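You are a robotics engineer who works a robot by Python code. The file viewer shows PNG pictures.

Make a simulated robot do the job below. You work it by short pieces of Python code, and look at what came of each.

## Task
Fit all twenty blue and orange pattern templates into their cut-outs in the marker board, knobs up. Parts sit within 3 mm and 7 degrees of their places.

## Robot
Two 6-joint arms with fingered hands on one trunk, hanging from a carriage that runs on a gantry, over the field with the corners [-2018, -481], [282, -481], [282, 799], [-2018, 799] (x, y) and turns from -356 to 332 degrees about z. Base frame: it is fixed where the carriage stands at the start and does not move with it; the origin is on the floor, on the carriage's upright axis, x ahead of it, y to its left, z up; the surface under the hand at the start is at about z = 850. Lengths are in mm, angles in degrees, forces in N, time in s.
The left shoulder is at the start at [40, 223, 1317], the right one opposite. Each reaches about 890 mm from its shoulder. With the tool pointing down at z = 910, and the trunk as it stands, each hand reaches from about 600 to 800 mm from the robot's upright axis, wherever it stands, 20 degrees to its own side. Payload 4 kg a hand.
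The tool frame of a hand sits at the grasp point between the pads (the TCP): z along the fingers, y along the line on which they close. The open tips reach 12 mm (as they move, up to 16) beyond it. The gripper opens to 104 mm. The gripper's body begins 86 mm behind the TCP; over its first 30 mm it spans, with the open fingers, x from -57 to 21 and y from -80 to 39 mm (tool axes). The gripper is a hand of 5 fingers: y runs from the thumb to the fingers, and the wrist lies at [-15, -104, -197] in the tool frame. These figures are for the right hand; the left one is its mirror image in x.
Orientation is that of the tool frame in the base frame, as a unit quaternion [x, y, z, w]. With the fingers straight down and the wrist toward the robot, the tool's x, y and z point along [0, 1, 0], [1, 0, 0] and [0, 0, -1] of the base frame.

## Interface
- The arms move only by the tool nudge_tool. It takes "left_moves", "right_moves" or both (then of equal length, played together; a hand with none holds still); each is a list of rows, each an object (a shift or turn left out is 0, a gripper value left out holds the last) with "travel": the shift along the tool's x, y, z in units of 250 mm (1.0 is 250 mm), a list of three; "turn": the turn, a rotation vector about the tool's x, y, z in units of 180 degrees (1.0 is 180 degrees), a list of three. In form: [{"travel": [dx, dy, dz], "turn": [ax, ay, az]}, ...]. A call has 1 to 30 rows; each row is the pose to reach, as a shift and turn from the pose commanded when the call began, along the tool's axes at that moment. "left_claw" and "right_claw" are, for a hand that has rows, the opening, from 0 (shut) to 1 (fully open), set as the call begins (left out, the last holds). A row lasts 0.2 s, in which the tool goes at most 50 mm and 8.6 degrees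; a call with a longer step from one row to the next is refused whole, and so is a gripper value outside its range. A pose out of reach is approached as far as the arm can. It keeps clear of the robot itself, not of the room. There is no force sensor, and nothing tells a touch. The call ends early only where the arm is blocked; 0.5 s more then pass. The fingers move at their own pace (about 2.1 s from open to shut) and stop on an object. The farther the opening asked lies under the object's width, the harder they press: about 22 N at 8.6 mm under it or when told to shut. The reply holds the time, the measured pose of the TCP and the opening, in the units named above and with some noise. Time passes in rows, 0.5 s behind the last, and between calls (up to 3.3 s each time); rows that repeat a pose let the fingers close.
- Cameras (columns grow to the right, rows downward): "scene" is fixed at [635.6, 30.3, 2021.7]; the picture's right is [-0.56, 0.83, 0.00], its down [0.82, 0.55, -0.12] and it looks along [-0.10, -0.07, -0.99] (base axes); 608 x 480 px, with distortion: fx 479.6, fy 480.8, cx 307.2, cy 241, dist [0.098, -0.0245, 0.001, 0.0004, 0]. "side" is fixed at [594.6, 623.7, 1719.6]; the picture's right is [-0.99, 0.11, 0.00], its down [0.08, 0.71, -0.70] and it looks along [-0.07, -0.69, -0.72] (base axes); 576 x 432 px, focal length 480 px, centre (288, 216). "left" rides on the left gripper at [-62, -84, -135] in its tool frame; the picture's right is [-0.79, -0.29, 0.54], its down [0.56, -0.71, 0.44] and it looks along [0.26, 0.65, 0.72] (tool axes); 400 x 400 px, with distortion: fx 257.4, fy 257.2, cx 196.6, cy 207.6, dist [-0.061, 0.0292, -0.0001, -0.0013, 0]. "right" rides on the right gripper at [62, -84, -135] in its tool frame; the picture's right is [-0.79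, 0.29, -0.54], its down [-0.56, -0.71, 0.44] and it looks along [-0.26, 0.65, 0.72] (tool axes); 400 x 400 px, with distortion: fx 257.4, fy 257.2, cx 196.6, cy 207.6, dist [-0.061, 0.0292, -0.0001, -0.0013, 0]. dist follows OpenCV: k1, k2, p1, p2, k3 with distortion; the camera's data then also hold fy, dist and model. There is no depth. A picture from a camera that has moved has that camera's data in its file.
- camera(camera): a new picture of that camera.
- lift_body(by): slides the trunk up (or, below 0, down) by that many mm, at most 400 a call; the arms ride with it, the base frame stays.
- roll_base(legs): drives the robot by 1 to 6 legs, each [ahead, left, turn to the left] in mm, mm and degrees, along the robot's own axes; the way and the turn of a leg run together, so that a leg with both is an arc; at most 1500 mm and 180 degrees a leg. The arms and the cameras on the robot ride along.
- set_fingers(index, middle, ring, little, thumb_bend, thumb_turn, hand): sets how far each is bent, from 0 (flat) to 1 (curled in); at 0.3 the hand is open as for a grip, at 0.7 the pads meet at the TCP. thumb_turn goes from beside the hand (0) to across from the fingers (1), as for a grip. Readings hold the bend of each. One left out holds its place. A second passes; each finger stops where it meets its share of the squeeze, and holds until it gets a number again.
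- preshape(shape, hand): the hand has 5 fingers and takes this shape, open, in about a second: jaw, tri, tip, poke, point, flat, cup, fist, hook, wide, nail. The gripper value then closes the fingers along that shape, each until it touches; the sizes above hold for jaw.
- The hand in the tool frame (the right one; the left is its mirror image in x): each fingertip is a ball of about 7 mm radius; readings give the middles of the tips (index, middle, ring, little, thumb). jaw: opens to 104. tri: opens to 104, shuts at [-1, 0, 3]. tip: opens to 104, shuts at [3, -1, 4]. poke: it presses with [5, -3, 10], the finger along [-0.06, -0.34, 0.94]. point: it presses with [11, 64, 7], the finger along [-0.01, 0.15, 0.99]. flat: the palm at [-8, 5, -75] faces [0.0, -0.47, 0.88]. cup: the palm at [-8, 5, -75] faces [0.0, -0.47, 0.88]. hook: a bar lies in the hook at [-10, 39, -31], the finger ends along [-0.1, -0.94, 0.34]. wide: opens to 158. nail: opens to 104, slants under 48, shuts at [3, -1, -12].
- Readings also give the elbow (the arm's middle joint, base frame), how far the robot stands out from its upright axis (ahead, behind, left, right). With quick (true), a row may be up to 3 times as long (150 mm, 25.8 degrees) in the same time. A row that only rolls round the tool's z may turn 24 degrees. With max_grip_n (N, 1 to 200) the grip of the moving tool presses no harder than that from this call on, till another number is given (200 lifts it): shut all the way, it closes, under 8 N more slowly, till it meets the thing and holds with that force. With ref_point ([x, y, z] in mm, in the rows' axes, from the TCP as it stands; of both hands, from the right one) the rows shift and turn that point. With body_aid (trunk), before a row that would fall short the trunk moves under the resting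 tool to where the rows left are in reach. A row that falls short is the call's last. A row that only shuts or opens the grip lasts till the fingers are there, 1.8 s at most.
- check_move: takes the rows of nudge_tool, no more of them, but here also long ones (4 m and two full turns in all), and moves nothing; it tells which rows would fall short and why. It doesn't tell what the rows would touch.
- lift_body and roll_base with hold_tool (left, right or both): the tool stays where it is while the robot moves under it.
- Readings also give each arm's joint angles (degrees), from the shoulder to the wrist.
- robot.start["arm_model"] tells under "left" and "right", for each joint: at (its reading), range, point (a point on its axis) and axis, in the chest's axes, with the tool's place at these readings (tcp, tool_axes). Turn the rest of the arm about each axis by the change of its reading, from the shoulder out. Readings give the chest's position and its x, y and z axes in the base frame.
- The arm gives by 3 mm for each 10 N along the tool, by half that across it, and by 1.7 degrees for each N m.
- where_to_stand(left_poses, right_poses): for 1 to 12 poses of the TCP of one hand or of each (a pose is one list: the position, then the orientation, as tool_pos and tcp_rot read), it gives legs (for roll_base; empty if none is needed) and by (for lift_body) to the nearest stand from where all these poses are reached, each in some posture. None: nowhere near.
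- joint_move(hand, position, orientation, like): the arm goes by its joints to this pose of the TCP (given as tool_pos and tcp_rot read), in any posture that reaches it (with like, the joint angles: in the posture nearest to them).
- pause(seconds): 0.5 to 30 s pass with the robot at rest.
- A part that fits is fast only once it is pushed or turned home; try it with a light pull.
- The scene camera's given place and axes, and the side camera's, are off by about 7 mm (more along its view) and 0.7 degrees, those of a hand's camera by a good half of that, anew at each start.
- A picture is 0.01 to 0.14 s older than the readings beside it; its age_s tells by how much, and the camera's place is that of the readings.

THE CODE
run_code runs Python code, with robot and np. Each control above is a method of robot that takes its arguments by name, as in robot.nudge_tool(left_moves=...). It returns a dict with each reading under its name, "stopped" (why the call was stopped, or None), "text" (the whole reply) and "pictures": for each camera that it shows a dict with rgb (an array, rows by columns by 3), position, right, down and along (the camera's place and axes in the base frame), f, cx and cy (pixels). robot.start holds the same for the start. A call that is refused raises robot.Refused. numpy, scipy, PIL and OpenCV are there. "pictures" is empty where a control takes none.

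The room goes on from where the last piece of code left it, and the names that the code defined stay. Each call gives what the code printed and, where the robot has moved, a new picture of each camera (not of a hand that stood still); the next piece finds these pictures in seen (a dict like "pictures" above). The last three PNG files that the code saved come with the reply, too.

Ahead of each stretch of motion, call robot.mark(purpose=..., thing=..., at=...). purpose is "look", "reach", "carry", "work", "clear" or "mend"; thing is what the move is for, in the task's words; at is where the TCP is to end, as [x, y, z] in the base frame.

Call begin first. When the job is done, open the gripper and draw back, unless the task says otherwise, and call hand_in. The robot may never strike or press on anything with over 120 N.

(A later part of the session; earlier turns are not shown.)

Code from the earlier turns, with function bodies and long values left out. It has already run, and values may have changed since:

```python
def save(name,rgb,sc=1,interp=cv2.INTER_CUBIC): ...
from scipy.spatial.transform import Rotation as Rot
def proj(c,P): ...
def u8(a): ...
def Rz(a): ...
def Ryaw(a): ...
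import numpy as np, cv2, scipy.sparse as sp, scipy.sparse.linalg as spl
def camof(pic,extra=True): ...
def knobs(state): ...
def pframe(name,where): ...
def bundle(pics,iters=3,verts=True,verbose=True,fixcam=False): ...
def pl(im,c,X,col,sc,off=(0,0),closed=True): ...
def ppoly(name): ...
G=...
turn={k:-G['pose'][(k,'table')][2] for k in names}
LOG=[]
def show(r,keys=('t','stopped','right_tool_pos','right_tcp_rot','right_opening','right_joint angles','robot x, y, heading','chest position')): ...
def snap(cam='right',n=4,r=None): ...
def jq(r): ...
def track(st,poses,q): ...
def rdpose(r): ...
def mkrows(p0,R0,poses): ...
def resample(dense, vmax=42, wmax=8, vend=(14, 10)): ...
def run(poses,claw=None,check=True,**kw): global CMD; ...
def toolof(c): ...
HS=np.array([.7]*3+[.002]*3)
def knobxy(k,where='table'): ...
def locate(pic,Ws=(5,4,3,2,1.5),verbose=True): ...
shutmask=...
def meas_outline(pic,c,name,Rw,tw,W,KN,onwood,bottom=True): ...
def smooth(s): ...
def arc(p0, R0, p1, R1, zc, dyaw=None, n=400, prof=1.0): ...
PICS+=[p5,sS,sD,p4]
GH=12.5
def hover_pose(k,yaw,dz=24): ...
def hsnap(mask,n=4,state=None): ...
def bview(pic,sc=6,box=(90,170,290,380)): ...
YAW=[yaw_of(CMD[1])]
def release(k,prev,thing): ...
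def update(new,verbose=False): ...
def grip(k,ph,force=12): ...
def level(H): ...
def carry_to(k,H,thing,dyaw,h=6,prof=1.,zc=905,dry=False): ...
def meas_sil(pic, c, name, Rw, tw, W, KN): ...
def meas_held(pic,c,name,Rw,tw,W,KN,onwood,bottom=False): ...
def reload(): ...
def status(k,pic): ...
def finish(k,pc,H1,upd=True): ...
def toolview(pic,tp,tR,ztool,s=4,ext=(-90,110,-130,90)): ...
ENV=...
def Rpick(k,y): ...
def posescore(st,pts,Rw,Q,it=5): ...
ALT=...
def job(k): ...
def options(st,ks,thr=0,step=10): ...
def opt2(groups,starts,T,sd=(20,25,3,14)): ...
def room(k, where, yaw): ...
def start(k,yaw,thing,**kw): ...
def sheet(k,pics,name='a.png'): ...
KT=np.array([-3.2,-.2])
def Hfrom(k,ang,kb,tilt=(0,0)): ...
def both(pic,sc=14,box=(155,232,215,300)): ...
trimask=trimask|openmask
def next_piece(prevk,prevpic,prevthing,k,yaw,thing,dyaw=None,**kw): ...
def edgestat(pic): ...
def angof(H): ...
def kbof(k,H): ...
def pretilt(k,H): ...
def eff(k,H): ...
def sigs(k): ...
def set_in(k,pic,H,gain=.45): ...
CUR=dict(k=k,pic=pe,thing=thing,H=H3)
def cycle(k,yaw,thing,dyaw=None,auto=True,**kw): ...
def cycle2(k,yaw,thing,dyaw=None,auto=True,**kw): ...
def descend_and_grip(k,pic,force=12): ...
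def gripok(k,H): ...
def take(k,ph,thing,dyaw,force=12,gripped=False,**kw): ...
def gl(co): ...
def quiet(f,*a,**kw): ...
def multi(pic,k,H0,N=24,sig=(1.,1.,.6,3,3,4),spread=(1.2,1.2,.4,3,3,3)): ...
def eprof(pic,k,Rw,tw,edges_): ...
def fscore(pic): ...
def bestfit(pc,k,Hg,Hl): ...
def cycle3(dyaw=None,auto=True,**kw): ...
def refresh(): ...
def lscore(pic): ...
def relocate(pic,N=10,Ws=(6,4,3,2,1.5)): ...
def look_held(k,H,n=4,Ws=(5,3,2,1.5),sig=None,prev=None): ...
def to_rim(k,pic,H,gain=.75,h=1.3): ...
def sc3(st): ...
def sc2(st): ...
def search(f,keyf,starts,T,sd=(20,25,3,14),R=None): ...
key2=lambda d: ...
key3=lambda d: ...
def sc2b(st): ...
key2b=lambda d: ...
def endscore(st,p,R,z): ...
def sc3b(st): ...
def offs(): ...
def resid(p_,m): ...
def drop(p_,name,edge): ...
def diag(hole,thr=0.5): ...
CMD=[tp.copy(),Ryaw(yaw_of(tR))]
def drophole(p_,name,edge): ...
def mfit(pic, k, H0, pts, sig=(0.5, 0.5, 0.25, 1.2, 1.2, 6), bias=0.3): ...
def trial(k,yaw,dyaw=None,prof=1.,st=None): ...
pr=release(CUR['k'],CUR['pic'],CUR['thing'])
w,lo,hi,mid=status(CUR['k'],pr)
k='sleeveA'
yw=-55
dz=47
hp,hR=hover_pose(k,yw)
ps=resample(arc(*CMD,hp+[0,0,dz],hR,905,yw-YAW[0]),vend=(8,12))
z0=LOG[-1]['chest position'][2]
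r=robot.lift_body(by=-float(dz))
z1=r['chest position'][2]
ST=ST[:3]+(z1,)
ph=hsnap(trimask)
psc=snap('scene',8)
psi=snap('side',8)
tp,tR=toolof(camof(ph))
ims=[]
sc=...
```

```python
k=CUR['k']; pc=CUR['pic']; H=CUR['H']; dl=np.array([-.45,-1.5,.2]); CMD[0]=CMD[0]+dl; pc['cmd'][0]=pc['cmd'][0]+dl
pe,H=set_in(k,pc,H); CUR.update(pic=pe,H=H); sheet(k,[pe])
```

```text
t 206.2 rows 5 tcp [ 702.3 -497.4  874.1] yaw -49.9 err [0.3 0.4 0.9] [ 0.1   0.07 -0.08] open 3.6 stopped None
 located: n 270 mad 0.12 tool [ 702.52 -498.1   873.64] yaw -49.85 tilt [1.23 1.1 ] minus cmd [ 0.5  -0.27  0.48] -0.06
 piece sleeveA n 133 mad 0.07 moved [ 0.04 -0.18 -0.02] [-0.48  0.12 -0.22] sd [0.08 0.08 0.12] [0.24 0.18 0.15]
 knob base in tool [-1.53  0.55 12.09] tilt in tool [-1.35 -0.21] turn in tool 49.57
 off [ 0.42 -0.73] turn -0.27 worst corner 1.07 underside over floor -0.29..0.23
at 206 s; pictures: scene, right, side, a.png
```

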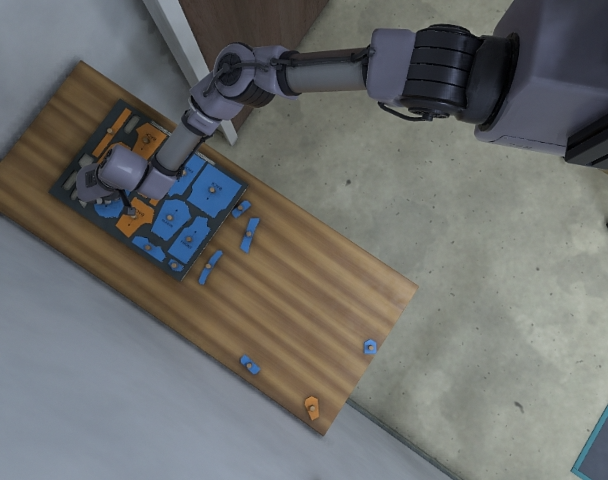

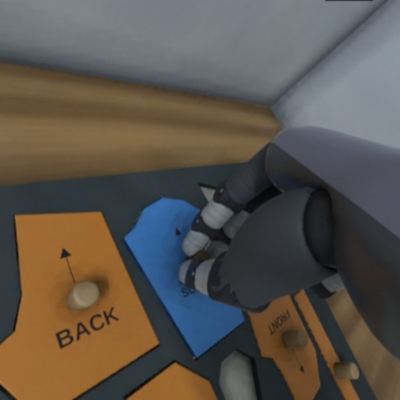

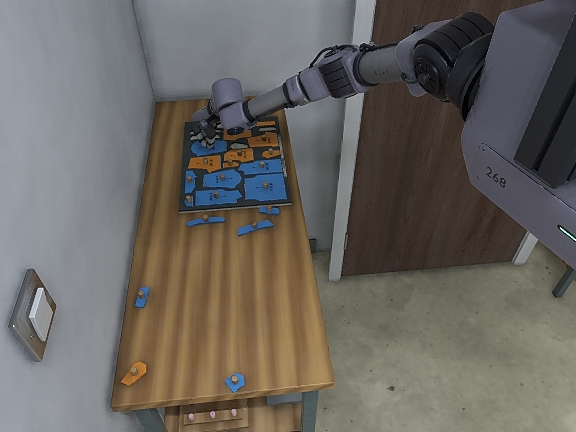

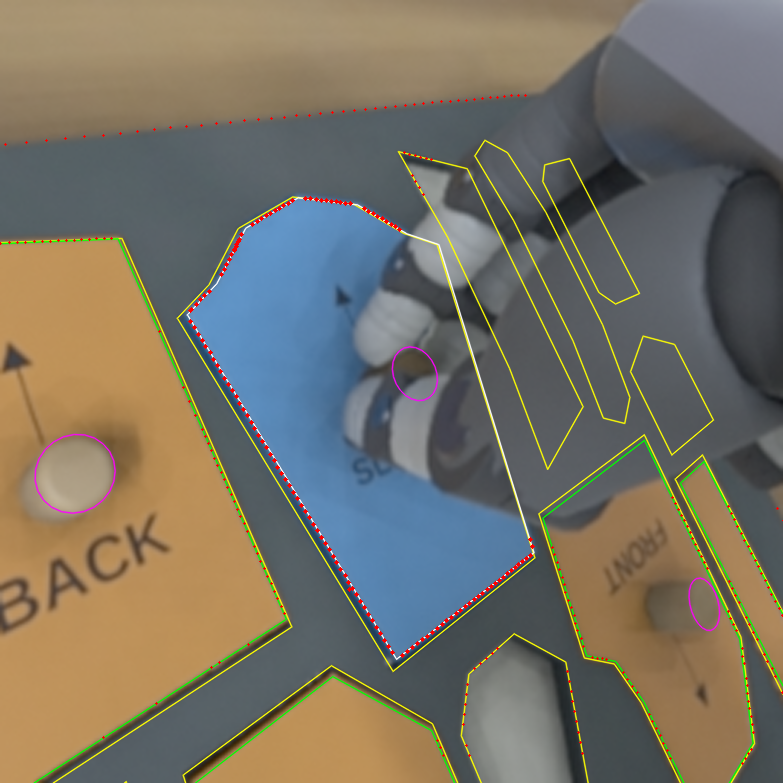

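```python
from scipy.ndimage import map_coordinates, gaussian_filter1d
rays=[]; rows_=[]
for i,p_ in enumerate(PICS+[pe]):
    if p_['cam'] not in('right','side'): continue
    c=camof(p_); o_=c['position']; a0=np.arctan2(-778-o_[1],880-o_[0]); D=np.hypot(-778-o_[1],880-o_[0]); A=a0+np.linspace(-30,30,121)/D; Z=np.arange(875,990,4.)
    X=np.stack([np.broadcast_to((o_[0]+D*np.cos(A))[:,None],(121,len(Z))),np.broadcast_to((o_[1]+D*np.sin(A))[:,None],(121,len(Z))),np.broadcast_to(Z[None],(121,len(Z)))],-1)
    q=(X[60]-o_)@c['R'].T
    if (q[:,2]<50).any(): continue
    U=proj(c,X.reshape(-1,3)).reshape(121,len(Z),2); Hh_,Ww_=p_['img'].shape[:2]
    ok=((U[...,0]>3)&(U[...,0]<Ww_-4)&(U[...,1]>3)&(U[...,1]<Hh_-4)).all(0)
    if p_['cam']=='right': ok&=~shutmask[np.clip(U[...,1].astype(int),0,399),np.clip(U[...,0].astype(int),0,399)].astype(bool).any(0)
    if ok.sum()<8: continue
    I=map_coordinates(p_['img'].mean(2),[U[:,ok,1],U[:,ok,0]],order=1).mean(1); g=np.abs(gaussian_filter1d(I,1.5,order=1)); j=int(np.argmax(g[10:-10]))+10; jm=int(np.argmin(I[10:-10]))+10
    print(i,p_['cam'],o_.round(0),'az %.0f'%np.degrees(a0),'edge at %.1f'%((j-60)/2),'dark at %.1f'%((jm-60)/2),'mm/px %.1f'%(60/np.linalg.norm(U[-1,ok][0]-U[0,ok][0])),ok.sum()); rays.append((o_,A[j],A[jm],D)); rows_.append(I)
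for col in (1,2):
    N=np.array([[-np.sin(r_[col]),np.cos(r_[col])] for r_ in rays]); b=np.array([n@r_[0][:2] for n,r_ in zip(N,rays)]); w=np.array([1/r_[3] for r_ in rays]); s_=np.linalg.lstsq(N*w[:,None],b*w,rcond=None)[0]; print(s_.round(1),(N@s_-b).round(1))
```

```text
1 side [ 595.  624. 1717.] az -78 edge at -4.0 dark at -2.0 mm/px 3.1 29
7 side [ 595.  624. 1717.] az -78 edge at -4.0 dark at -2.0 mm/px 3.1 29
13 side [ 595.  624. 1717.] az -78 edge at -4.0 dark at -2.0 mm/px 3.1 29
48 right [ 654. -306.  999.] az -64 edge at -5.0 dark at -2.5 mm/px 1.7 15
55 right [ 764.  138. 1023.] az -83 edge at 2.0 dark at -2.0 mm/px 3.0 20
56 right [ 703. -390. 1010.] az -66 edge at -4.5 dark at -2.5 mm/px 1.6 29
57 right [ 699. -393. 1002.] az -65 edge at -4.5 dark at -2.5 mm/px 1.5 29
[ 881.4 -792.5] [ 2.5  2.5  2.5  0.2 -2.4 -0.1 -0.2]
[ 878.4 -780.4] [-0.1 -0.1 -0.1 -0.   0.1  0.  -0. ]
at 206 s; pictures: none, as the robot has not moved
```

```python
WX=878
G['hole']['cuffA'],G['hole']['cuffB']='cuff2','cuff1'
for kk in('cuffA','cuffB'): G['pose'][(kk,'table')][2]=(G['pose'][(kk,'table')][2]+360)%360-180
for p_ in PICS:
    for j,m in enumerate(p_['ms']):
        if m['kind']!='hole' and m['name'] in('cuffA','cuffB'):
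            m2=meas_outline(p_,camof(p_),m['name'],*pframe(m['name'],'table'),1.5,knobs(p_['state']),True,bottom=True); m2['where']='table'; p_['ms'][j]=m2
    p_['ms']=[m for m in p_['ms'] if len(m['I'])>0]
bundle(PICS,2,verbose=False); refresh(); ALT.pop('cuffA2'); ALT.pop('cuffB2')
for kk in('cuffA','cuffB','opockA'): print(kk,G['pose'][(kk,'table')].round(2),round(turn[kk],1),ppoly(kk).round(1).tolist())
def Rlean(y,lean): return Rot.from_euler('y',-lean,degrees=True).as_matrix()@Ryaw(y)
def gpose(k,R,dz=0,up=0):
    # TCP so that the knob's axis passes the fingertips' centre (3.5 mm beyond the TCP)
    return np.r_[knobxy(k),G['zt']+G['th']+GH-3.5+up+dz]-R@np.r_[KT,3.5]
def tipclear(k,R,up):
    tp=gpose(k,R,0,up); T=np.array([[6.2,5.4,3.5],[-10.2,8,4.6],[0,-10.5,2.4],[7.3,19,4.6],[-9.6,19.5,4.4],[.5,-20,2.4]]); return ((T@R.T+tp)[:,2]-7-G['zt']-G['th']).round(1)
def wallclear(p,R): return (WX-(ENV[:,:3]@R.T+p)[:,0]-ENV[:,3]).min()
print(tipclear('cuffA',Ryaw(-70),0))
for kk in('cuffA','opockA'):
  for lean in (5,7,9):
    for y in(-74,-70,-66,-62):
        R=Rlean(y,lean); up=lean*.14; g=gpose(kk,R,0,up); ps=resample(arc(*CMD,g+[0,0,24],R,905,y-YAW[0]),vend=(8,10)); sc,Q=track(ST,ps+[(g,R)],jq(LOG[-1])); s2=[99]; Q2=[np.zeros(6)]
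        if kk=='cuffA':
            R1=Rz(turn[kk])@R; p1=np.r_[G['cen']['cuff2'],0]+Rz(turn[kk])@(g-np.r_[knobxy(kk),0])+[0,0,G['hf']]
            s2,Q2=track(ST,resample(arc(g,R,p1+[0,0,10],R1,905,turn[kk]))+[(p1,R1)],Q[-1])
        print(kk,lean,y,'wall %.1f'%wallclear(g,R),'reach %.0f'%sc.min(),Q[-1].round(0),'carry %.0f'%np.min(s2),Q2[-1].round(0),tipclear(kk,R,up)[:3])
```

```text
cuffA [8.4039e+02 8.4000e-01 8.1970e+01] -82.0 [[-24.9, 9.0], [-24.8, -4.5], [-20.2, -9.5], [19.7, -9.6], [24.8, -4.7], [24.9, 9.1]]
cuffB [ 548.3  -230.35  165.05] -165.0 [[-19.7, 9.5], [-24.7, 4.7], [-24.8, -9.0], [24.9, -9.0], [24.8, 4.5], [19.7, 9.5]]
opockA [ 836.96  175.75 -119.86] 119.9 [[-25.3, -4.3], [11.0, -18.5], [22.8, -8.6], [22.8, 6.1], [15.2, 13.1], [-24.4, 13.0]]
[2.  0.9 3.1 0.9 1.1 3.1]
cuffA 5 -74 wall -4.9 reach -10 [ 30.   6.  52. -34. -82. 100.] carry -99 [  8.  55.  21.  32. -82. 125.] [3.6 1.2 3.8]
cuffA 5 -70 wall 2.3 reach 5 [ 28.   6.  55. -34. -80.  96.] carry -99 [  3.  56.  25.  34. -81. 126.] [3.6 1.3 3.8]
cuffA 5 -66 wall 4.4 reach 9 [ 27.   6.  57. -34. -79.  93.] carry -99 [ 10.  56.  17.  28. -74. 121.] [3.6 1.3 3.7]
cuffA 5 -62 wall 2.5 reach 5 [ 25.   6.  59. -33. -77.  89.] carry 1 [  3.  57.  23.  31. -74. 123.] [3.7 1.4 3.6]
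cuffA 7 -74 wall 0.3 reach 1 [ 29.   6.  54. -35. -81. 101.] carry -99 [  7.  55.  22.  32. -81. 128.] [4.3 1.3 4.1]
cuffA 7 -70 wall 7.5 reach 15 [ 27.   6.  56. -35. -79.  97.] carry -99 [ 13.  55.  13.  25. -75. 125.] [4.3 1.4 4. ]
cuffA 7 -66 wall 5.6 reach 11 [ 26.   6.  59. -35. -77.  94.] carry -99 [ 11.  55.  14.  25. -72. 124.] [4.3 1.5 3.9]
cuffA 7 -62 wall 3.8 reach 8 [ 24.   6.  61. -35. -76.  90.] carry 6 [ -5.  58.  32.  35. -76. 129.] [4.3 1.6 3.8]
cuffA 9 -74 wall 5.5 reach 11 [ 27.   6.  56. -36. -80. 102.] carry -99 [ -4.  57.  34.  38. -84. 136.] [4.9 1.5 4.4]
cuffA 9 -70 wall 8.9 reach 18 [ 26.   6.  58. -36. -78.  99.] carry -99 [ -1.  56.  30.  34. -80. 134.] [4.9 1.6 4.3]
cuffA 9 -66 wall 6.9 reach 14 [ 24.   6.  60. -36. -76.  95.] carry 4 [ -1.  57.  28.  32. -76. 132.] [5.  1.7 4.1]
cuffA 9 -62 wall 5.1 reach 10 [ 23.   6.  62. -36. -74.  92.] carry 9 [ -9.  58.  37.  36. -76. 133.] [5.  1.8 4. ]
opockA 5 -74 wall -1.5 reach -3 [ 47.  -9.  21. -46. -79. 118.] carry 99 [0. 0. 0. 0. 0. 0.] [3.6 1.2 3.8]
opockA 5 -70 wall 5.7 reach 3 [ 44.  -9.  26. -47. -79. 114.] carry 99 [0. 0. 0. 0. 0. 0.] [3.6 1.3 3.8]
opockA 5 -66 wall 7.8 reach 5 [ 42.  -9.  31. -48. -78. 109.] carry 99 [0. 0. 0. 0. 0. 0.] [3.6 1.3 3.7]
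opockA 5 -62 wall 5.9 reach 7 [ 39.  -9.  35. -48. -76. 104.] carry 99 [0. 0. 0. 0. 0. 0.] [3.7 1.4 3.6]
opockA 7 -74 wall 3.7 reach 2 [ 45. -10.  25. -47. -79. 119.] carry 99 [0. 0. 0. 0. 0. 0.] [4.3 1.3 4.1]
opockA 7 -70 wall 10.9 reach 5 [ 42. -10.  29. -48. -78. 114.] carry 99 [0. 0. 0. 0. 0. 0.] [4.3 1.4 4. ]
opockA 7 -66 wall 9.0 reach 7 [ 40. -10.  33. -49. -77. 110.] carry 99 [0. 0. 0. 0. 0. 0.] [4.3 1.5 3.9]
opockA 7 -62 wall 7.2 reach 8 [ 38. -10.  37. -50. -76. 105.] carry 99 [0. 0. 0. 0. 0. 0.] [4.3 1.6 3.8]
opockA 9 -74 wall 9.0 reach 4 [ 43. -10.  28. -49. -79. 119.] carry 99 [0. 0. 0. 0. 0. 0.] [4.9 1.5 4.4]
opockA 9 -70 wall 12.3 reach 6 [ 40. -10.  32. -50. -78. 115.] carry 99 [0. 0. 0. 0. 0. 0.] [4.9 1.6 4.3]
opockA 9 -66 wall 10.3 reach 8 [ 38. -10.  36. -51. -76. 111.] carry 99 [0. 0. 0. 0. 0. 0.] [5.  1.7 4.1]
opockA 9 -62 wall 8.5 reach 9 [ 36. -10.  39. -52. -75. 107.] carry 99 [0. 0. 0. 0. 0. 0.] [5.  1.8 4. ]
at 206 s; pictures: none, as the robot has not moved
```

```python
UP={'cuffA':.6,'opockA':.5}
def grasp_target(k,pic):
    tp,tR=toolof(camof(pic)); return CMD[0]+gpose(k,tR,0,UP.get(k,0))-tp
def reach_lean(k,y,lean,thing,back=3,dry=False,prof=1.):
    R=Rlean(y,lean); g=gpose(k,R,0,UP[k]); ps=resample(arc(*CMD,g+[-back,0,24],R,905,y-YAW[0],prof=prof),vend=(8,7)); sc,Q=track(ST,ps+[(g,R)],jq(LOG[-1]))
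    print('margins',sc.round(0).astype(int).tolist(),'wall',[round(float(wallclear(*p)),1) for p in ps[-5:]+[(g,R)]],tipclear(k,R,UP[k]))
    if dry: return ps,g,R,Q[-1]
    assert sc.min()>3
    robot.mark(purpose='reach',thing=thing,at=[float(a) for a in g]); run(ps); YAW[0]=y
    pic=hsnap(trimask); locate(pic); pic['sig']=HS; return pic
k='cuffA'; ps,g,R,Q=reach_lean(k,-63,10,'blue cuff template',dry=True)
R1=Rz(turn[k])@R; p1=np.r_[G['cen']['cuff2'],0]+Rz(turn[k])@(g-np.r_[knobxy(k),0])+[0,0,G['hf']]
ps2=resample(arc(g,R,p1+[0,0,10],R1,905,turn[k]))+[(p1,R1)]; s2,Q2=track(ST,ps2,Q); print(s2.round(0),Q2[-1].round(0),room(k,'board',-63+turn[k]),room(k,'board',-55+turn[k]))
sub=ps[3::4]+[ps[-1],(g,R)]+ps2[1::2]+[ps2[-1]]; print(len(sub)); print(robot.check_move(right_moves=mkrows(*CMD,sub))['text'][:400])
```

```text
margins [19, 23, 26, 29, 31, 32, 33, 34, 33, 33, 32, 30, 28, 26, 20, 18, 12] wall [33.4, 23.5, 15.3, 10.0, 9.2, 6.2] [4.5 1.1 3.4 4.7 2.3 2.7]
[12. 26. 28. 26. 22. 19. 17. 15. 14. 15. 17. 20. 20. 16. 16. 19. 20. 15.
 11.  8.] [ -9.  58.  37.  35. -77. 135.] 26.1 24.2
17
every row is in reach
right fingertips at the last pose, as now bent (base frame): [[524.0, -584.0, 875.0], [516.0, -571.0, 871.0], [514.0, -538.0, 936.0], [507.0, -524.0, 939.0], [536.0, -570.0, 872.0]]
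at 206 s; pictures: scene, side
```

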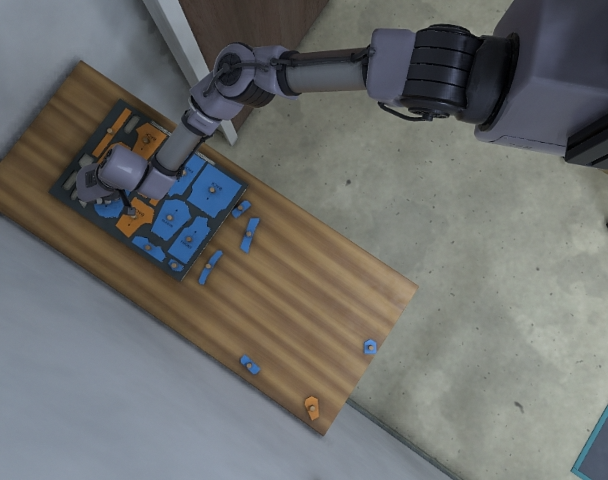

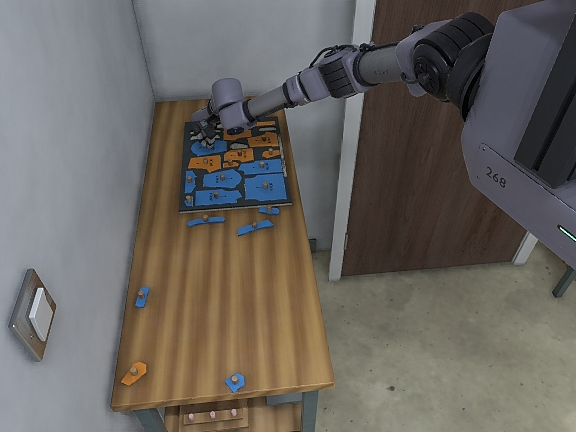

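```python
def letgo():
    pr=release(CUR['k'],CUR['pic'],CUR['thing']); w,lo,hi,mid=status(CUR['k'],pr); CUR['rel']=pr
    if not(hi<2.2 and w<2.2): sheet(CUR['k'],[pr]); raise RuntimeError('not seated')
    update([pr])
letgo()
k='cuffA'; ph=reach_lean(k,-63,10,'blue cuff template'); CUR.update(k=k,thing='blue cuff template',ph=ph); print(lscore(ph), wallclear(*toolof(camof(ph)))); save('a.png',bview(ph,5,(60,130,330,400)))
```

```text
t 208.1 rows 1 tcp [ 702.  -497.5  873.8] yaw -49.9 err [-0.   0.3  0.6] [ 0.1   0.07 -0.08] open 23.3 stopped None
 located: n 251 mad 0.11 tool [ 702.22 -498.2   873.31] yaw -49.90 tilt [1.22 1.1 ] minus cmd [ 0.2  -0.37  0.15] -0.11
 piece sleeveA n 117 mad 0.11 moved [0.02 0.14 0.02] [-0.49  0.12 -0.05] sd [0.11 0.09 0.13] [0.41 0.29 0.18]
 off [ 0.41 -0.71] turn -0.32 worst corner 1.09 underside over floor -0.37..0.32
margins [19, 23, 26, 29, 31, 32, 33, 34, 33, 33, 32, 30, 28, 26, 20, 18, 12] wall [33.4, 23.5, 15.3, 10.0, 9.2, 6.2] [4.5 1.1 3.4 4.7 2.3 2.7]
t 211.9 rows 16 tcp [839.8   1.3 893.6] yaw -63.2 err [ 0.1 -0.8  0.2] [0.   0.09 0.18] open 23.4 stopped None
 located: n 44 mad 0.09 tool [838.88   1.38 893.65] yaw -63.41 tilt [-9.9   0.06] minus cmd [-0.78 -0.72  0.21] -0.06
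(41.7190778923647, 44) 9.95490760099699
at 212 s; pictures: scene, right, side, a.png
```

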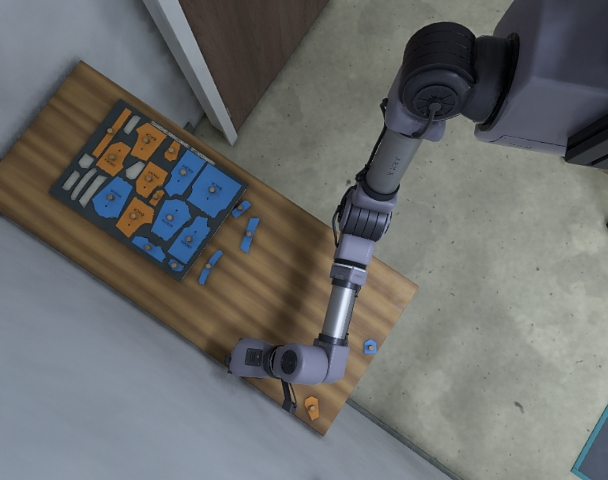

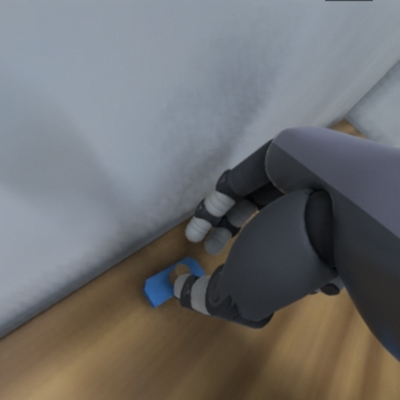

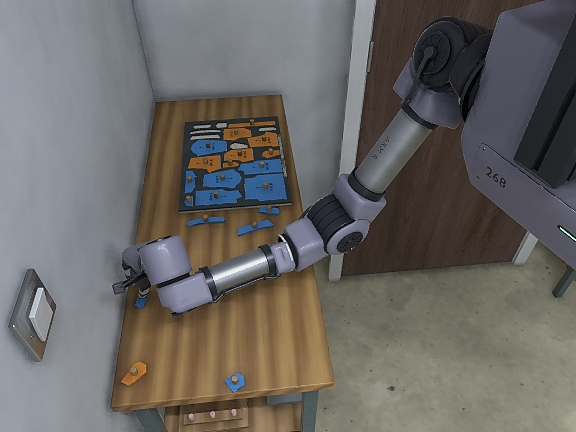

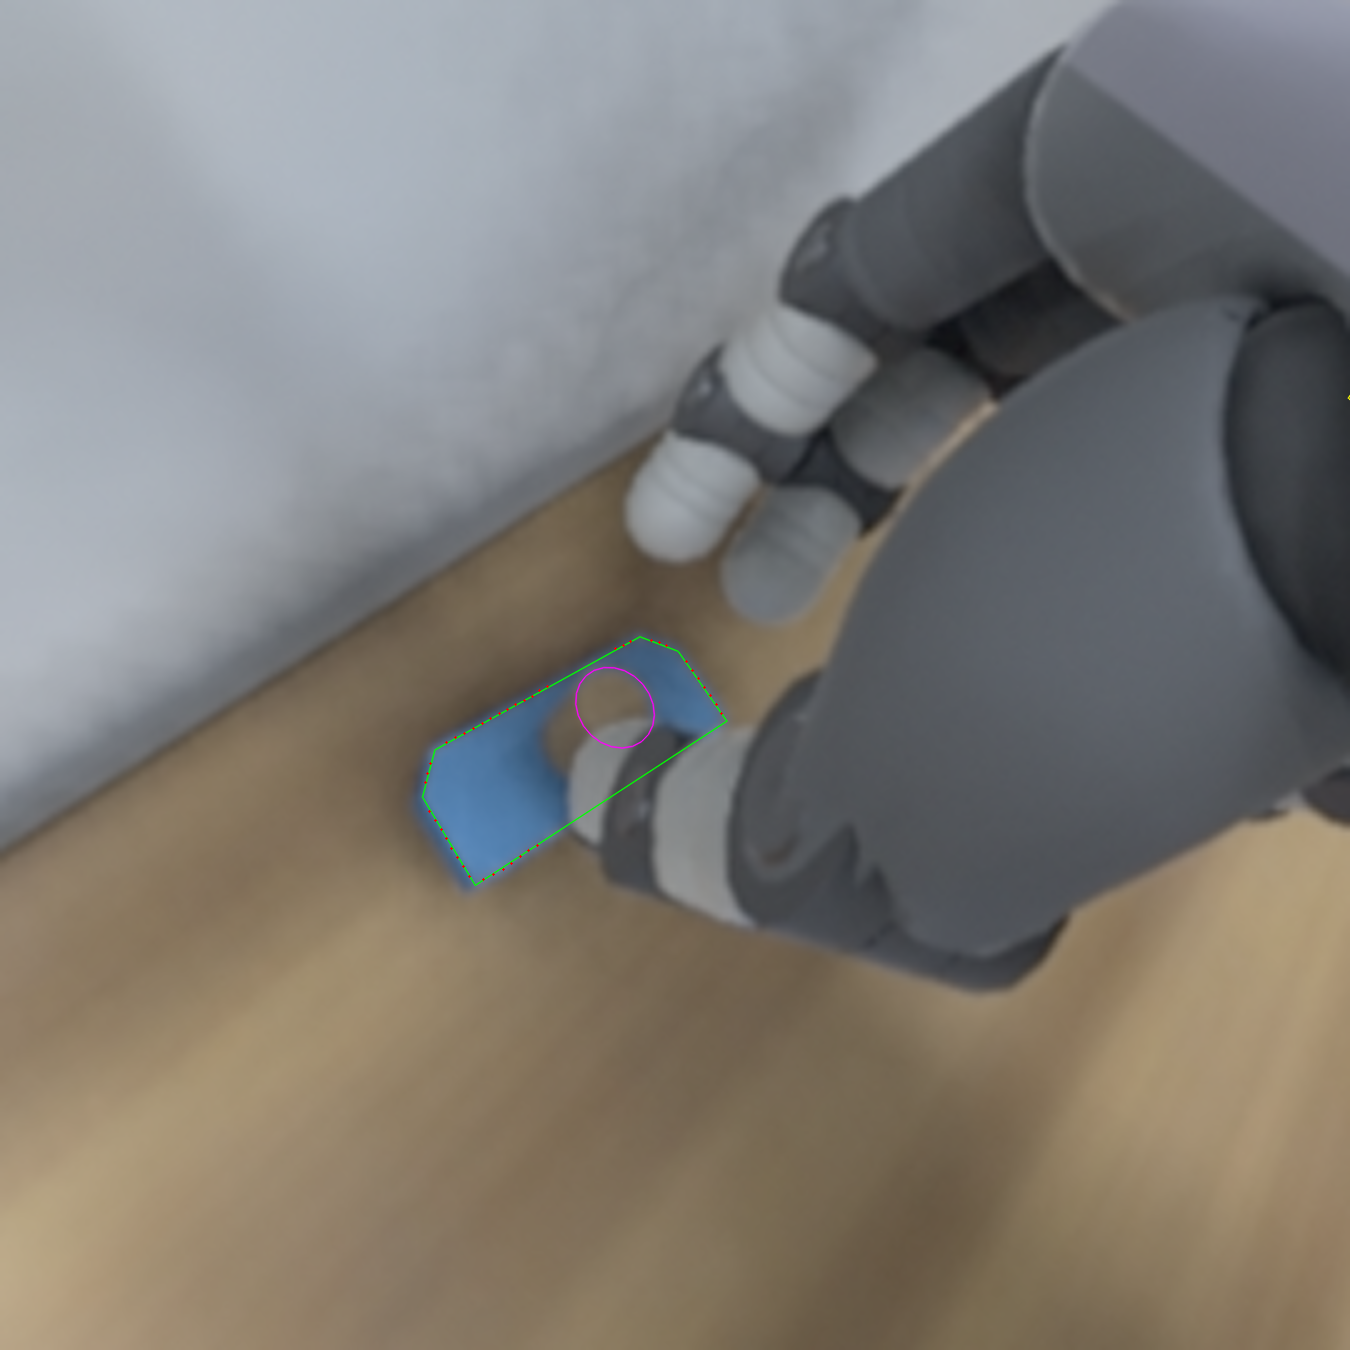

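```python
update([ph]); take.pg,take.H=grip(k,ph,12); print(gripok(k,take.H)); save('a.png',both(take.pg,9,(130,235,215,315)))
```

```text
t 212.8 rows 3 tcp [843.4   3.2 869.4] yaw -63.2 err [0.2 0.7 0.1] [-0.02  0.21  0.15] open 23.4 stopped None
t 214.3 rows 2 tcp [843.5   3.2 869.8] yaw -63.2 err [0.3 0.7 0.5] [0.   0.09 0.18] open 4.2 stopped None
[[5.9, 6.4, 2.6], [-10.0, 8.3, 3.8], [1.4, -11.2, 3.1]]
 located: n 1 mad 0.00 tool [843.21   2.55 869.28] yaw -63.35 tilt [-9.95  0.  ] minus cmd [ 0. -0. -0.] 0.00
 piece cuffA n 27 mad 0.12 moved [0.37 0.47 0.  ] [-0.01 -0.06 -8.38] sd [0.32 0.21 0.25] [0.69 0.68 1.05]
 knob base in tool [-4.7  -1.03 12.8 ] tilt in tool [8.82 4.47] turn in tool 136.85
True
at 214 s; pictures: scene, right, side, a.png
```

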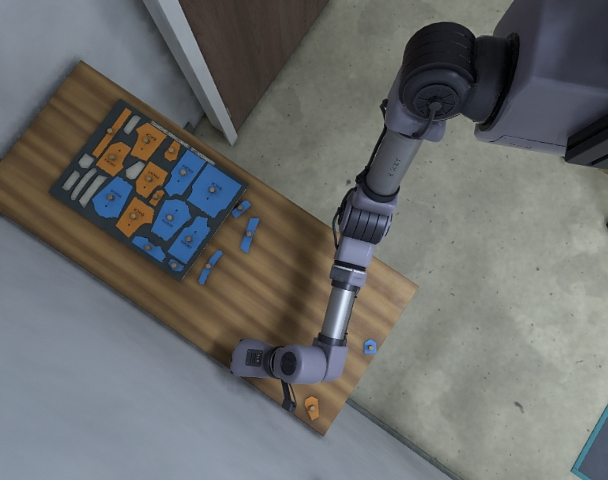

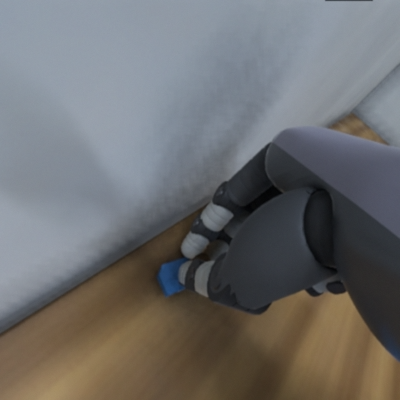

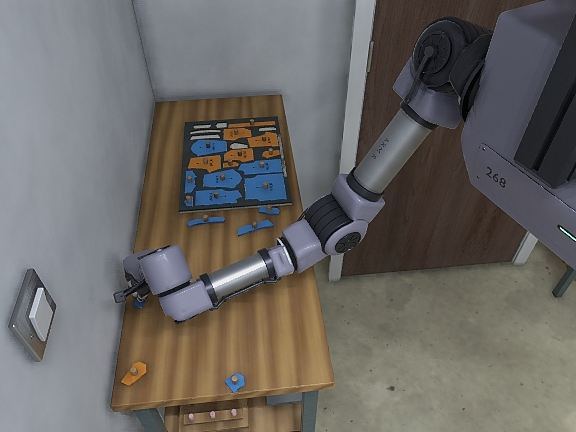

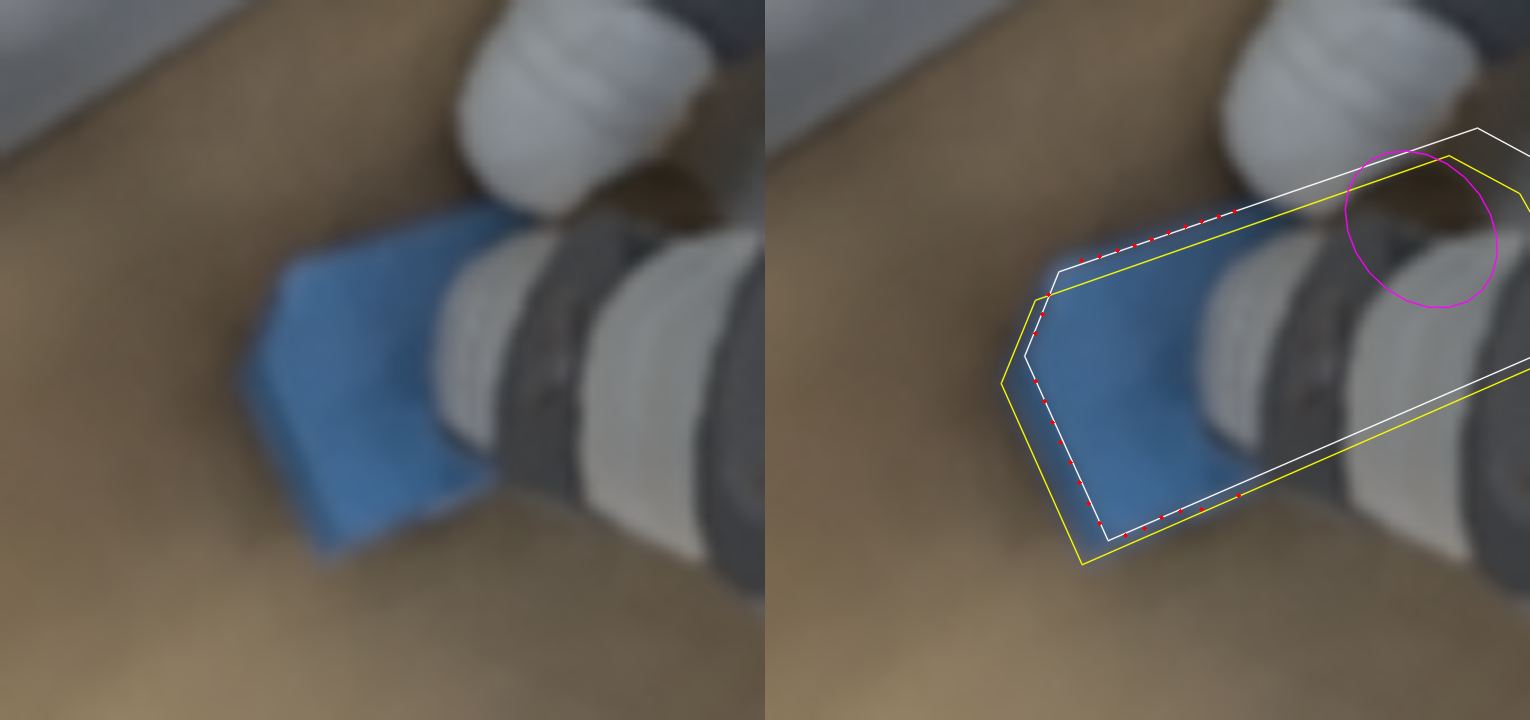

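```python
H=take.H; dy=turn[k]+8.4
ps=carry_to(k,H,'blue cuff template',dy,dry=True); print([round(float(wallclear(*p)),1) for p in ps[:5]])
carry_to(k,H,'blue cuff template',dy)
pc,H1=look_held(k,H,4,sig=(.5,.5,.3,3,2,4)); CUR.update(pic=pc,H=H1); edgestat(pc); save('a.png',both(pc,9,(130,235,215,315))); save('b.png',bview(pc,3.6,(0,100,400,400)))
```

```text
rows 19 margins [11, 23, 27, 27, 24, 21, 19, 17, 17, 17, 20, 24, 19, 14, 13, 16, 22, 19, 17] end [-27.  63.  53.  44. -73. 140.] yaw -137.0
[5.6, 11.4, 33.4, 53.2, 64.5]
rows 19 margins [11, 23, 27, 27, 24, 21, 19, 17, 17, 17, 20, 24, 19, 14, 13, 16, 22, 19, 17] end [-27.  63.  53.  44. -73. 140.] yaw -137.0
t 218.7 rows 19 tcp [ 526.2 -573.9  885.6] yaw -136.9 err [-1.3  0.3  0.4] [ 0.22  0.34 -0.  ] open 4.3 stopped None
[[5.9, 6.4, 2.6], [-10.0, 8.3, 3.8], [0.4, -9.5, 1.4]]
 located: n 122 mad 0.11 tool [ 526.49 -574.17  885.08] yaw -136.98 tilt [-2.75  9.38] minus cmd [-1.06 -0.01 -0.14] -0.01
 piece cuffA n 27 mad 0.45 moved [-0.35 -0.03  0.06] [-0.07  0.22 -0.62] sd [0.24 0.44 0.29] [2.5  1.79 2.01]
 knob base in tool [-4.92 -0.71 12.72] tilt in tool [8.92 4.26] turn in tool 136.27
 off [-1.48 -0.02] turn -0.65 worst corner 1.61 underside over floor 10.03..10.29
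   {3: [1.2, (1, 4, 0.04)], 4: [3.6, (0, 7, -0.59), (1, 9, 0.29)], 5: [1.3, (0, 6, -0.22), (1, 1, 1.81)]}
at 219 s; pictures: scene, right, side, a.png, b.png
```

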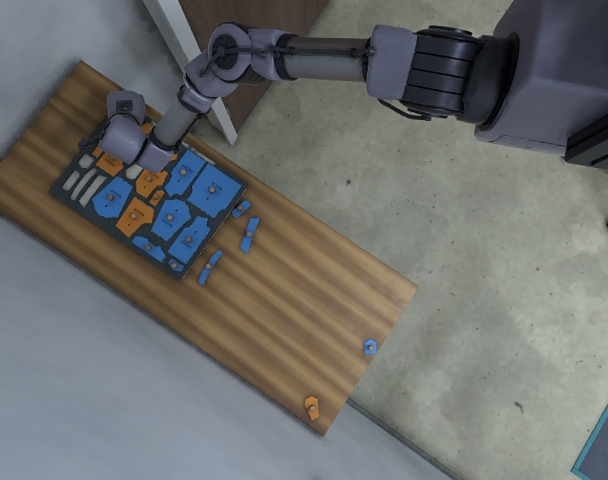

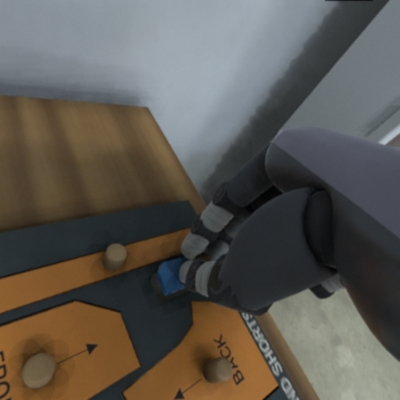

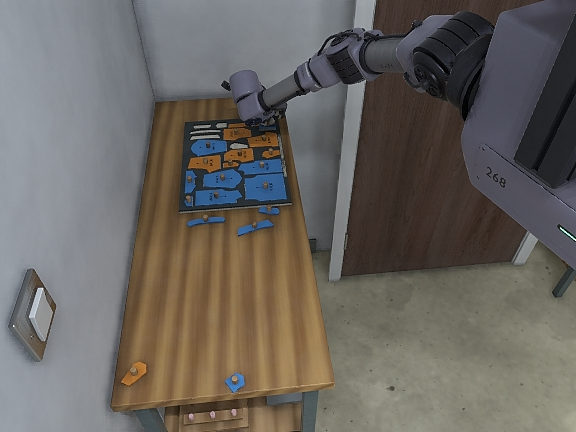

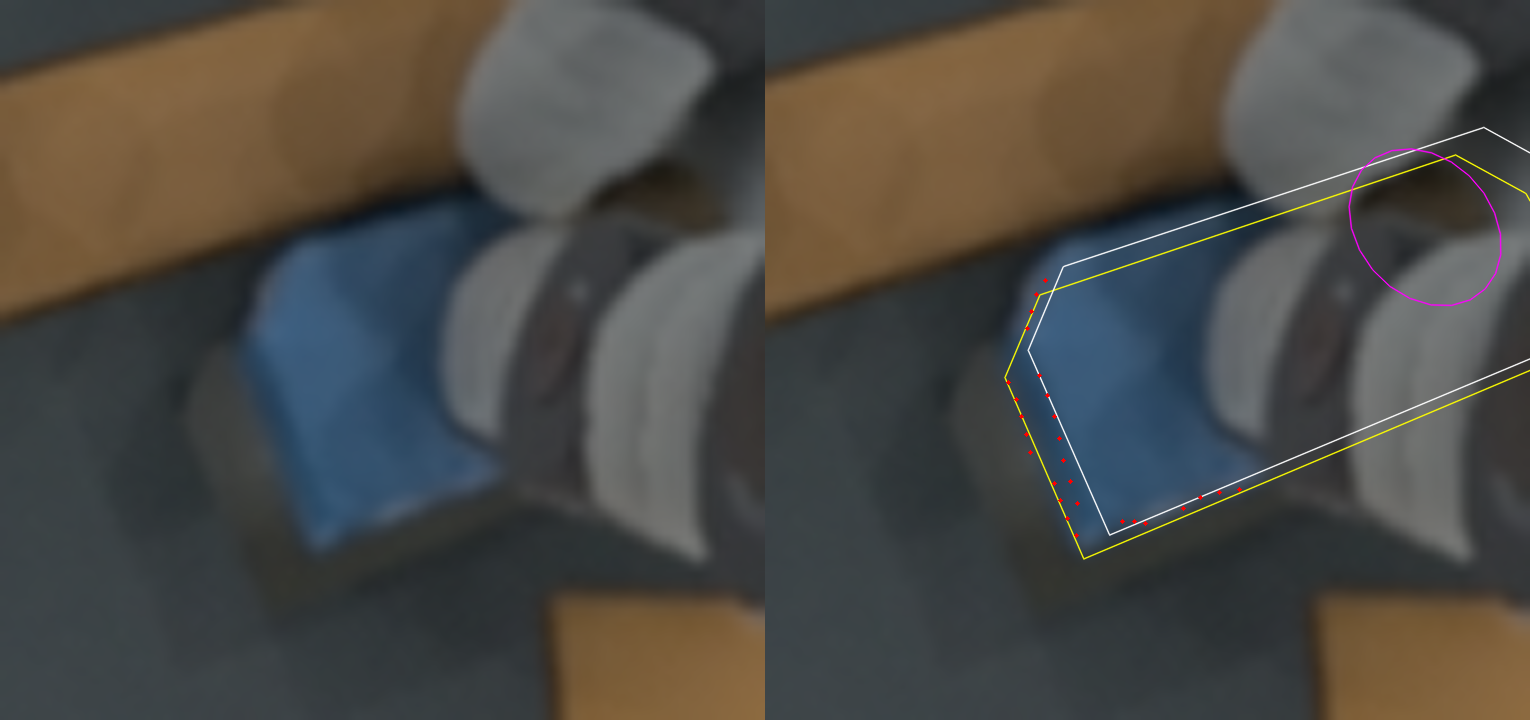

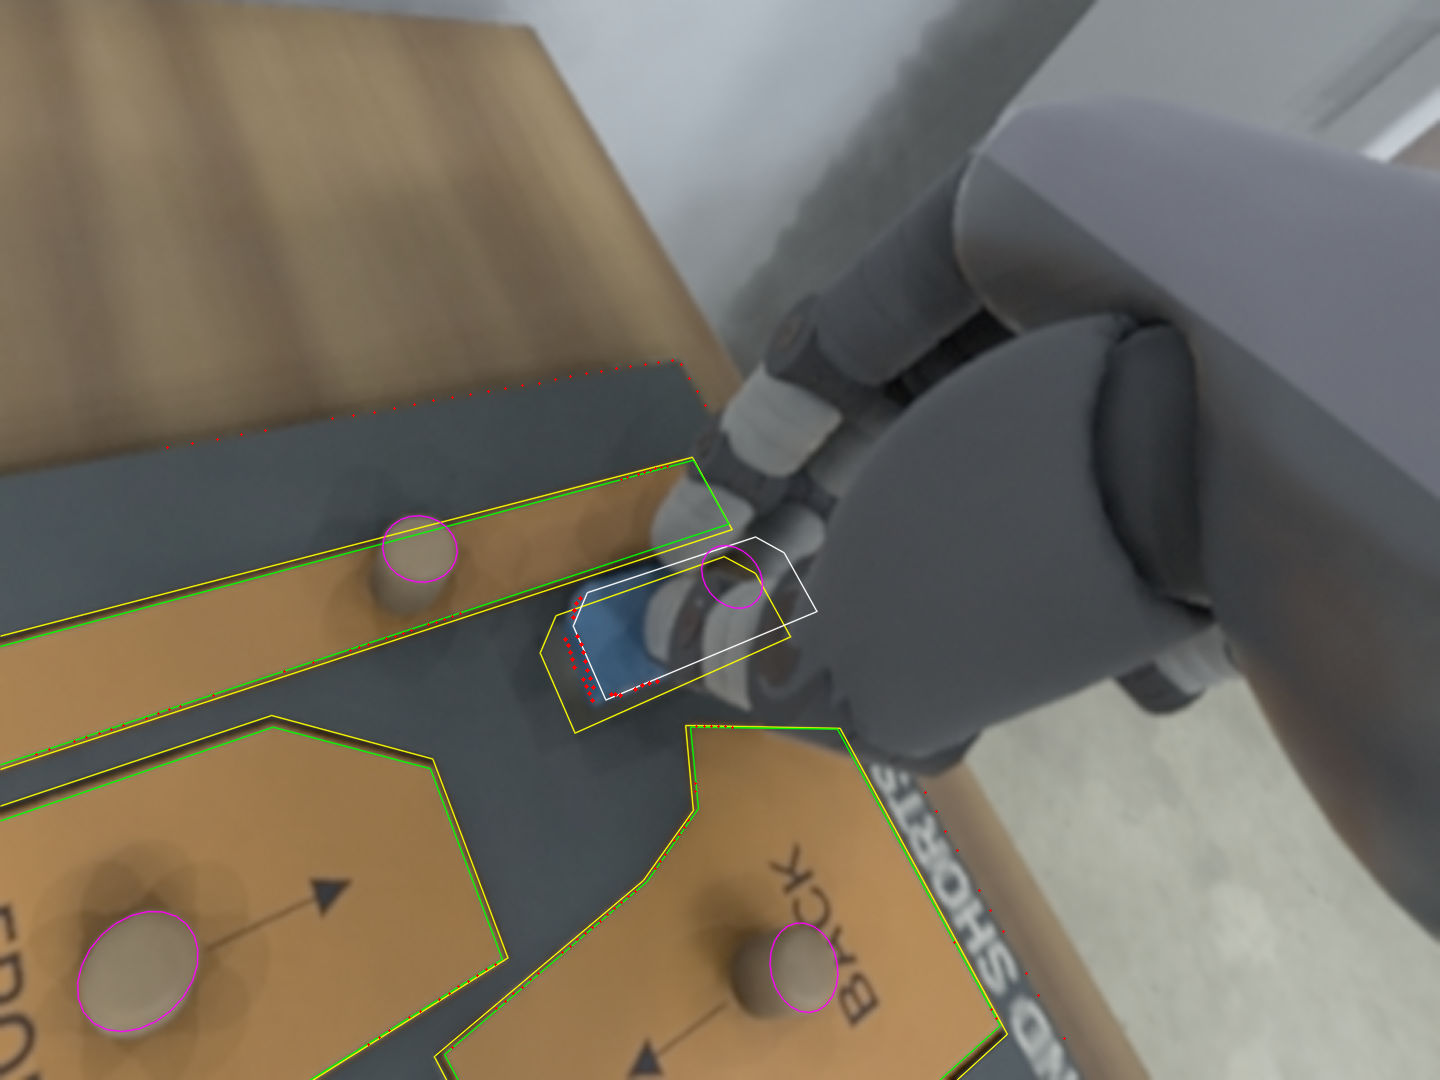

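```python
pc2=hsnap(shutmask,16); pc2['mask']=pc['mask']; pc2['d']=pc['d'].copy(); pc2['sig']=np.array([1.]*3+[.002]*3); locate(pc2,(2,1.5)); pc2['held']=pc['held']
def enh(pic,box,sc=16):
    a=pic['img'][box[1]:box[3],box[0]:box[2]]; B=a[...,2]; s=(a[...,2]-a[...,0])/(a[...,2]+a[...,0]+5)
    f=lambda v,lo,hi:cv2.cvtColor(u8(cv2.resize(np.clip((v-lo)/(hi-lo),0,1).astype(np.float32)*255,None,fx=sc,fy=sc,interpolation=cv2.INTER_CUBIC)),cv2.COLOR_GRAY2RGB)
    ims=[f(B,15,np.percentile(B,97)),f(s,0,s.max())]
    for im in ims:
        for x_ in range(box[0],box[2]):
            if x_%5==0: X_=int((x_-box[0]+.5)*sc); cv2.line(im,(X_,0),(X_,8),(255,255,0),1); cv2.putText(im,str(x_),(X_-14,22),0,.45,(255,255,0),1)
        for y_ in range(box[1],box[3]):
            if y_%5==0: Y_=int((y_-box[1]+.5)*sc); cv2.line(im,(0,Y_),(8,Y_),(255,255,0),1); cv2.putText(im,str(y_),(10,Y_+5),0,.45,(255,255,0),1)
    return np.hstack(ims)
save('a.png',enh(pc2,(148,248,196,304)))
a=pc2['img']; print('    ',list(range(154,188,1)))
for y_ in range(254,299,2): print(y_,a[y_,154:188,2].round(0).astype(int).tolist())
```

```text
located: n 128 mad 0.10 tool [ 526.42 -574.17  885.04] yaw -136.97 tilt [-2.78  9.42] minus cmd [-1.13 -0.   -0.18] -0.01
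     [154, 155, 156, 157, 158, 159, 160, 161, 162, 163, 164, 165, 166, 167, 168, 169, 170, 171, 172, 173, 174, 175, 176, 177, 178, 179, 180, 181, 182, 183, 184, 185, 186, 187]
254 [34, 34, 32, 32, 32, 32, 32, 31, 29, 25, 23, 23, 23, 23, 22, 19, 16, 17, 18, 16, 14, 13, 12, 13, 13, 13, 11, 12, 26, 46, 55, 57, 58, 58]
256 [34, 33, 33, 31, 30, 30, 28, 27, 27, 26, 24, 23, 23, 22, 20, 16, 12, 10, 10, 9, 10, 10, 10, 11, 11, 13, 14, 13, 14, 23, 40, 54, 60, 62]
258 [33, 31, 30, 29, 26, 24, 23, 22, 20, 19, 17, 15, 13, 11, 10, 10, 9, 11, 15, 18, 22, 27, 31, 35, 40, 42, 39, 33, 31, 30, 30, 32, 37, 44]
260 [28, 27, 24, 21, 18, 15, 13, 13, 14, 16, 18, 20, 23, 25, 29, 35, 41, 47, 53, 57, 59, 58, 56, 55, 54, 52, 46, 40, 34, 31, 30, 29, 33, 39]
262 [12, 10, 10, 12, 13, 15, 18, 26, 44, 62, 69, 70, 67, 63, 63, 62, 62, 64, 64, 65, 62, 59, 56, 54, 50, 46, 41, 39, 35, 37, 49, 62, 69, 70]
264 [18, 20, 18, 18, 19, 26, 44, 65, 79, 87, 86, 82, 75, 69, 66, 64, 65, 66, 65, 61, 57, 54, 52, 52, 51, 46, 41, 42, 54, 68, 73, 73, 74, 74]
266 [23, 22, 19, 19, 30, 51, 68, 79, 87, 89, 87, 84, 78, 72, 67, 65, 64, 63, 61, 57, 54, 53, 52, 52, 50, 47, 53, 67, 75, 75, 74, 76, 77, 76]
268 [23, 22, 20, 23, 44, 68, 78, 86, 90, 91, 90, 87, 84, 80, 74, 68, 64, 60, 58, 55, 53, 52, 52, 50, 47, 50, 66, 76, 76, 75, 78, 76, 74, 79]
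270 [22, 19, 22, 37, 61, 79, 89, 93, 94, 93, 92, 92, 90, 87, 83, 77, 70, 64, 60, 56, 54, 51, 49, 47, 47, 57, 71, 75, 74, 75, 76, 74, 78, 71]
272 [22, 24, 32, 48, 68, 86, 95, 95, 94, 93, 93, 92, 92, 90, 88, 85, 78, 72, 67, 61, 55, 50, 48, 46, 48, 63, 74, 74, 74, 77, 77, 79, 75, 52]
274 [32, 36, 43, 53, 63, 75, 85, 90, 91, 90, 89, 89, 89, 89, 88, 86, 82, 77, 72, 64, 55, 49, 48, 46, 51, 65, 74, 74, 73, 77, 77, 76, 61, 40]
276 [33, 37, 44, 51, 57, 65, 75, 84, 88, 89, 89, 89, 89, 88, 88, 85, 80, 74, 69, 62, 56, 52, 50, 48, 51, 66, 75, 74, 73, 77, 76, 68, 48, 35]
278 [33, 35, 39, 45, 50, 56, 64, 76, 86, 89, 89, 89, 89, 87, 83, 78, 74, 71, 67, 64, 61, 58, 54, 50, 50, 61, 73, 74, 73, 78, 78, 63, 42, 34]
280 [34, 35, 37, 42, 47, 51, 57, 66, 80, 88, 88, 88, 86, 82, 79, 77, 75, 72, 68, 66, 64, 62, 62, 60, 54, 52, 66, 77, 80, 83, 79, 58, 38, 34]
282 [34, 34, 36, 39, 44, 49, 53, 60, 71, 82, 86, 84, 80, 78, 77, 76, 75, 73, 69, 67, 66, 65, 66, 66, 64, 54, 46, 50, 61, 71, 71, 55, 38, 34]
284 [34, 35, 36, 38, 42, 48, 52, 58, 65, 75, 82, 81, 79, 78, 78, 78, 78, 76, 74, 70, 68, 67, 69, 71, 71, 68, 64, 59, 50, 45, 43, 40, 36, 35]
286 [34, 34, 36, 37, 40, 45, 49, 55, 62, 68, 77, 80, 79, 78, 78, 77, 78, 78, 77, 75, 73, 72, 72, 74, 75, 72, 70, 70, 73, 69, 59, 47, 38, 35]
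288 [34, 33, 34, 34, 35, 37, 41, 49, 57, 64, 69, 76, 79, 79, 77, 76, 77, 77, 77, 76, 74, 73, 71, 71, 71, 70, 71, 73, 72, 63, 51, 40, 34, 33]
290 [32, 32, 32, 32, 32, 32, 34, 40, 50, 60, 67, 73, 81, 83, 81, 78, 74, 73, 74, 76, 77, 74, 68, 60, 51, 43, 40, 35, 32, 28, 26, 26, 26, 28]
292 [32, 31, 30, 29, 28, 29, 29, 31, 40, 54, 64, 71, 75, 77, 73, 68, 65, 66, 68, 64, 53, 43, 36, 30, 27, 26, 26, 25, 25, 24, 23, 23, 22, 22]
294 [33, 32, 29, 25, 25, 25, 25, 26, 29, 40, 59, 73, 73, 60, 47, 40, 36, 33, 31, 28, 26, 26, 26, 25, 25, 24, 23, 22, 21, 21, 21, 22, 23, 24]
296 [34, 33, 29, 25, 23, 23, 24, 23, 24, 26, 34, 38, 35, 30, 27, 25, 25, 24, 24, 25, 24, 24, 23, 22, 21, 21, 21, 22, 22, 23, 24, 25, 25, 25]
298 [35, 34, 32, 29, 25, 23, 23, 23, 23, 23, 24, 24, 25, 24, 24, 24, 23, 23, 22, 22, 22, 22, 22, 22, 23, 23, 24, 24, 25, 26, 26, 27, 27, 27]
at 219 s; pictures: a.png
```

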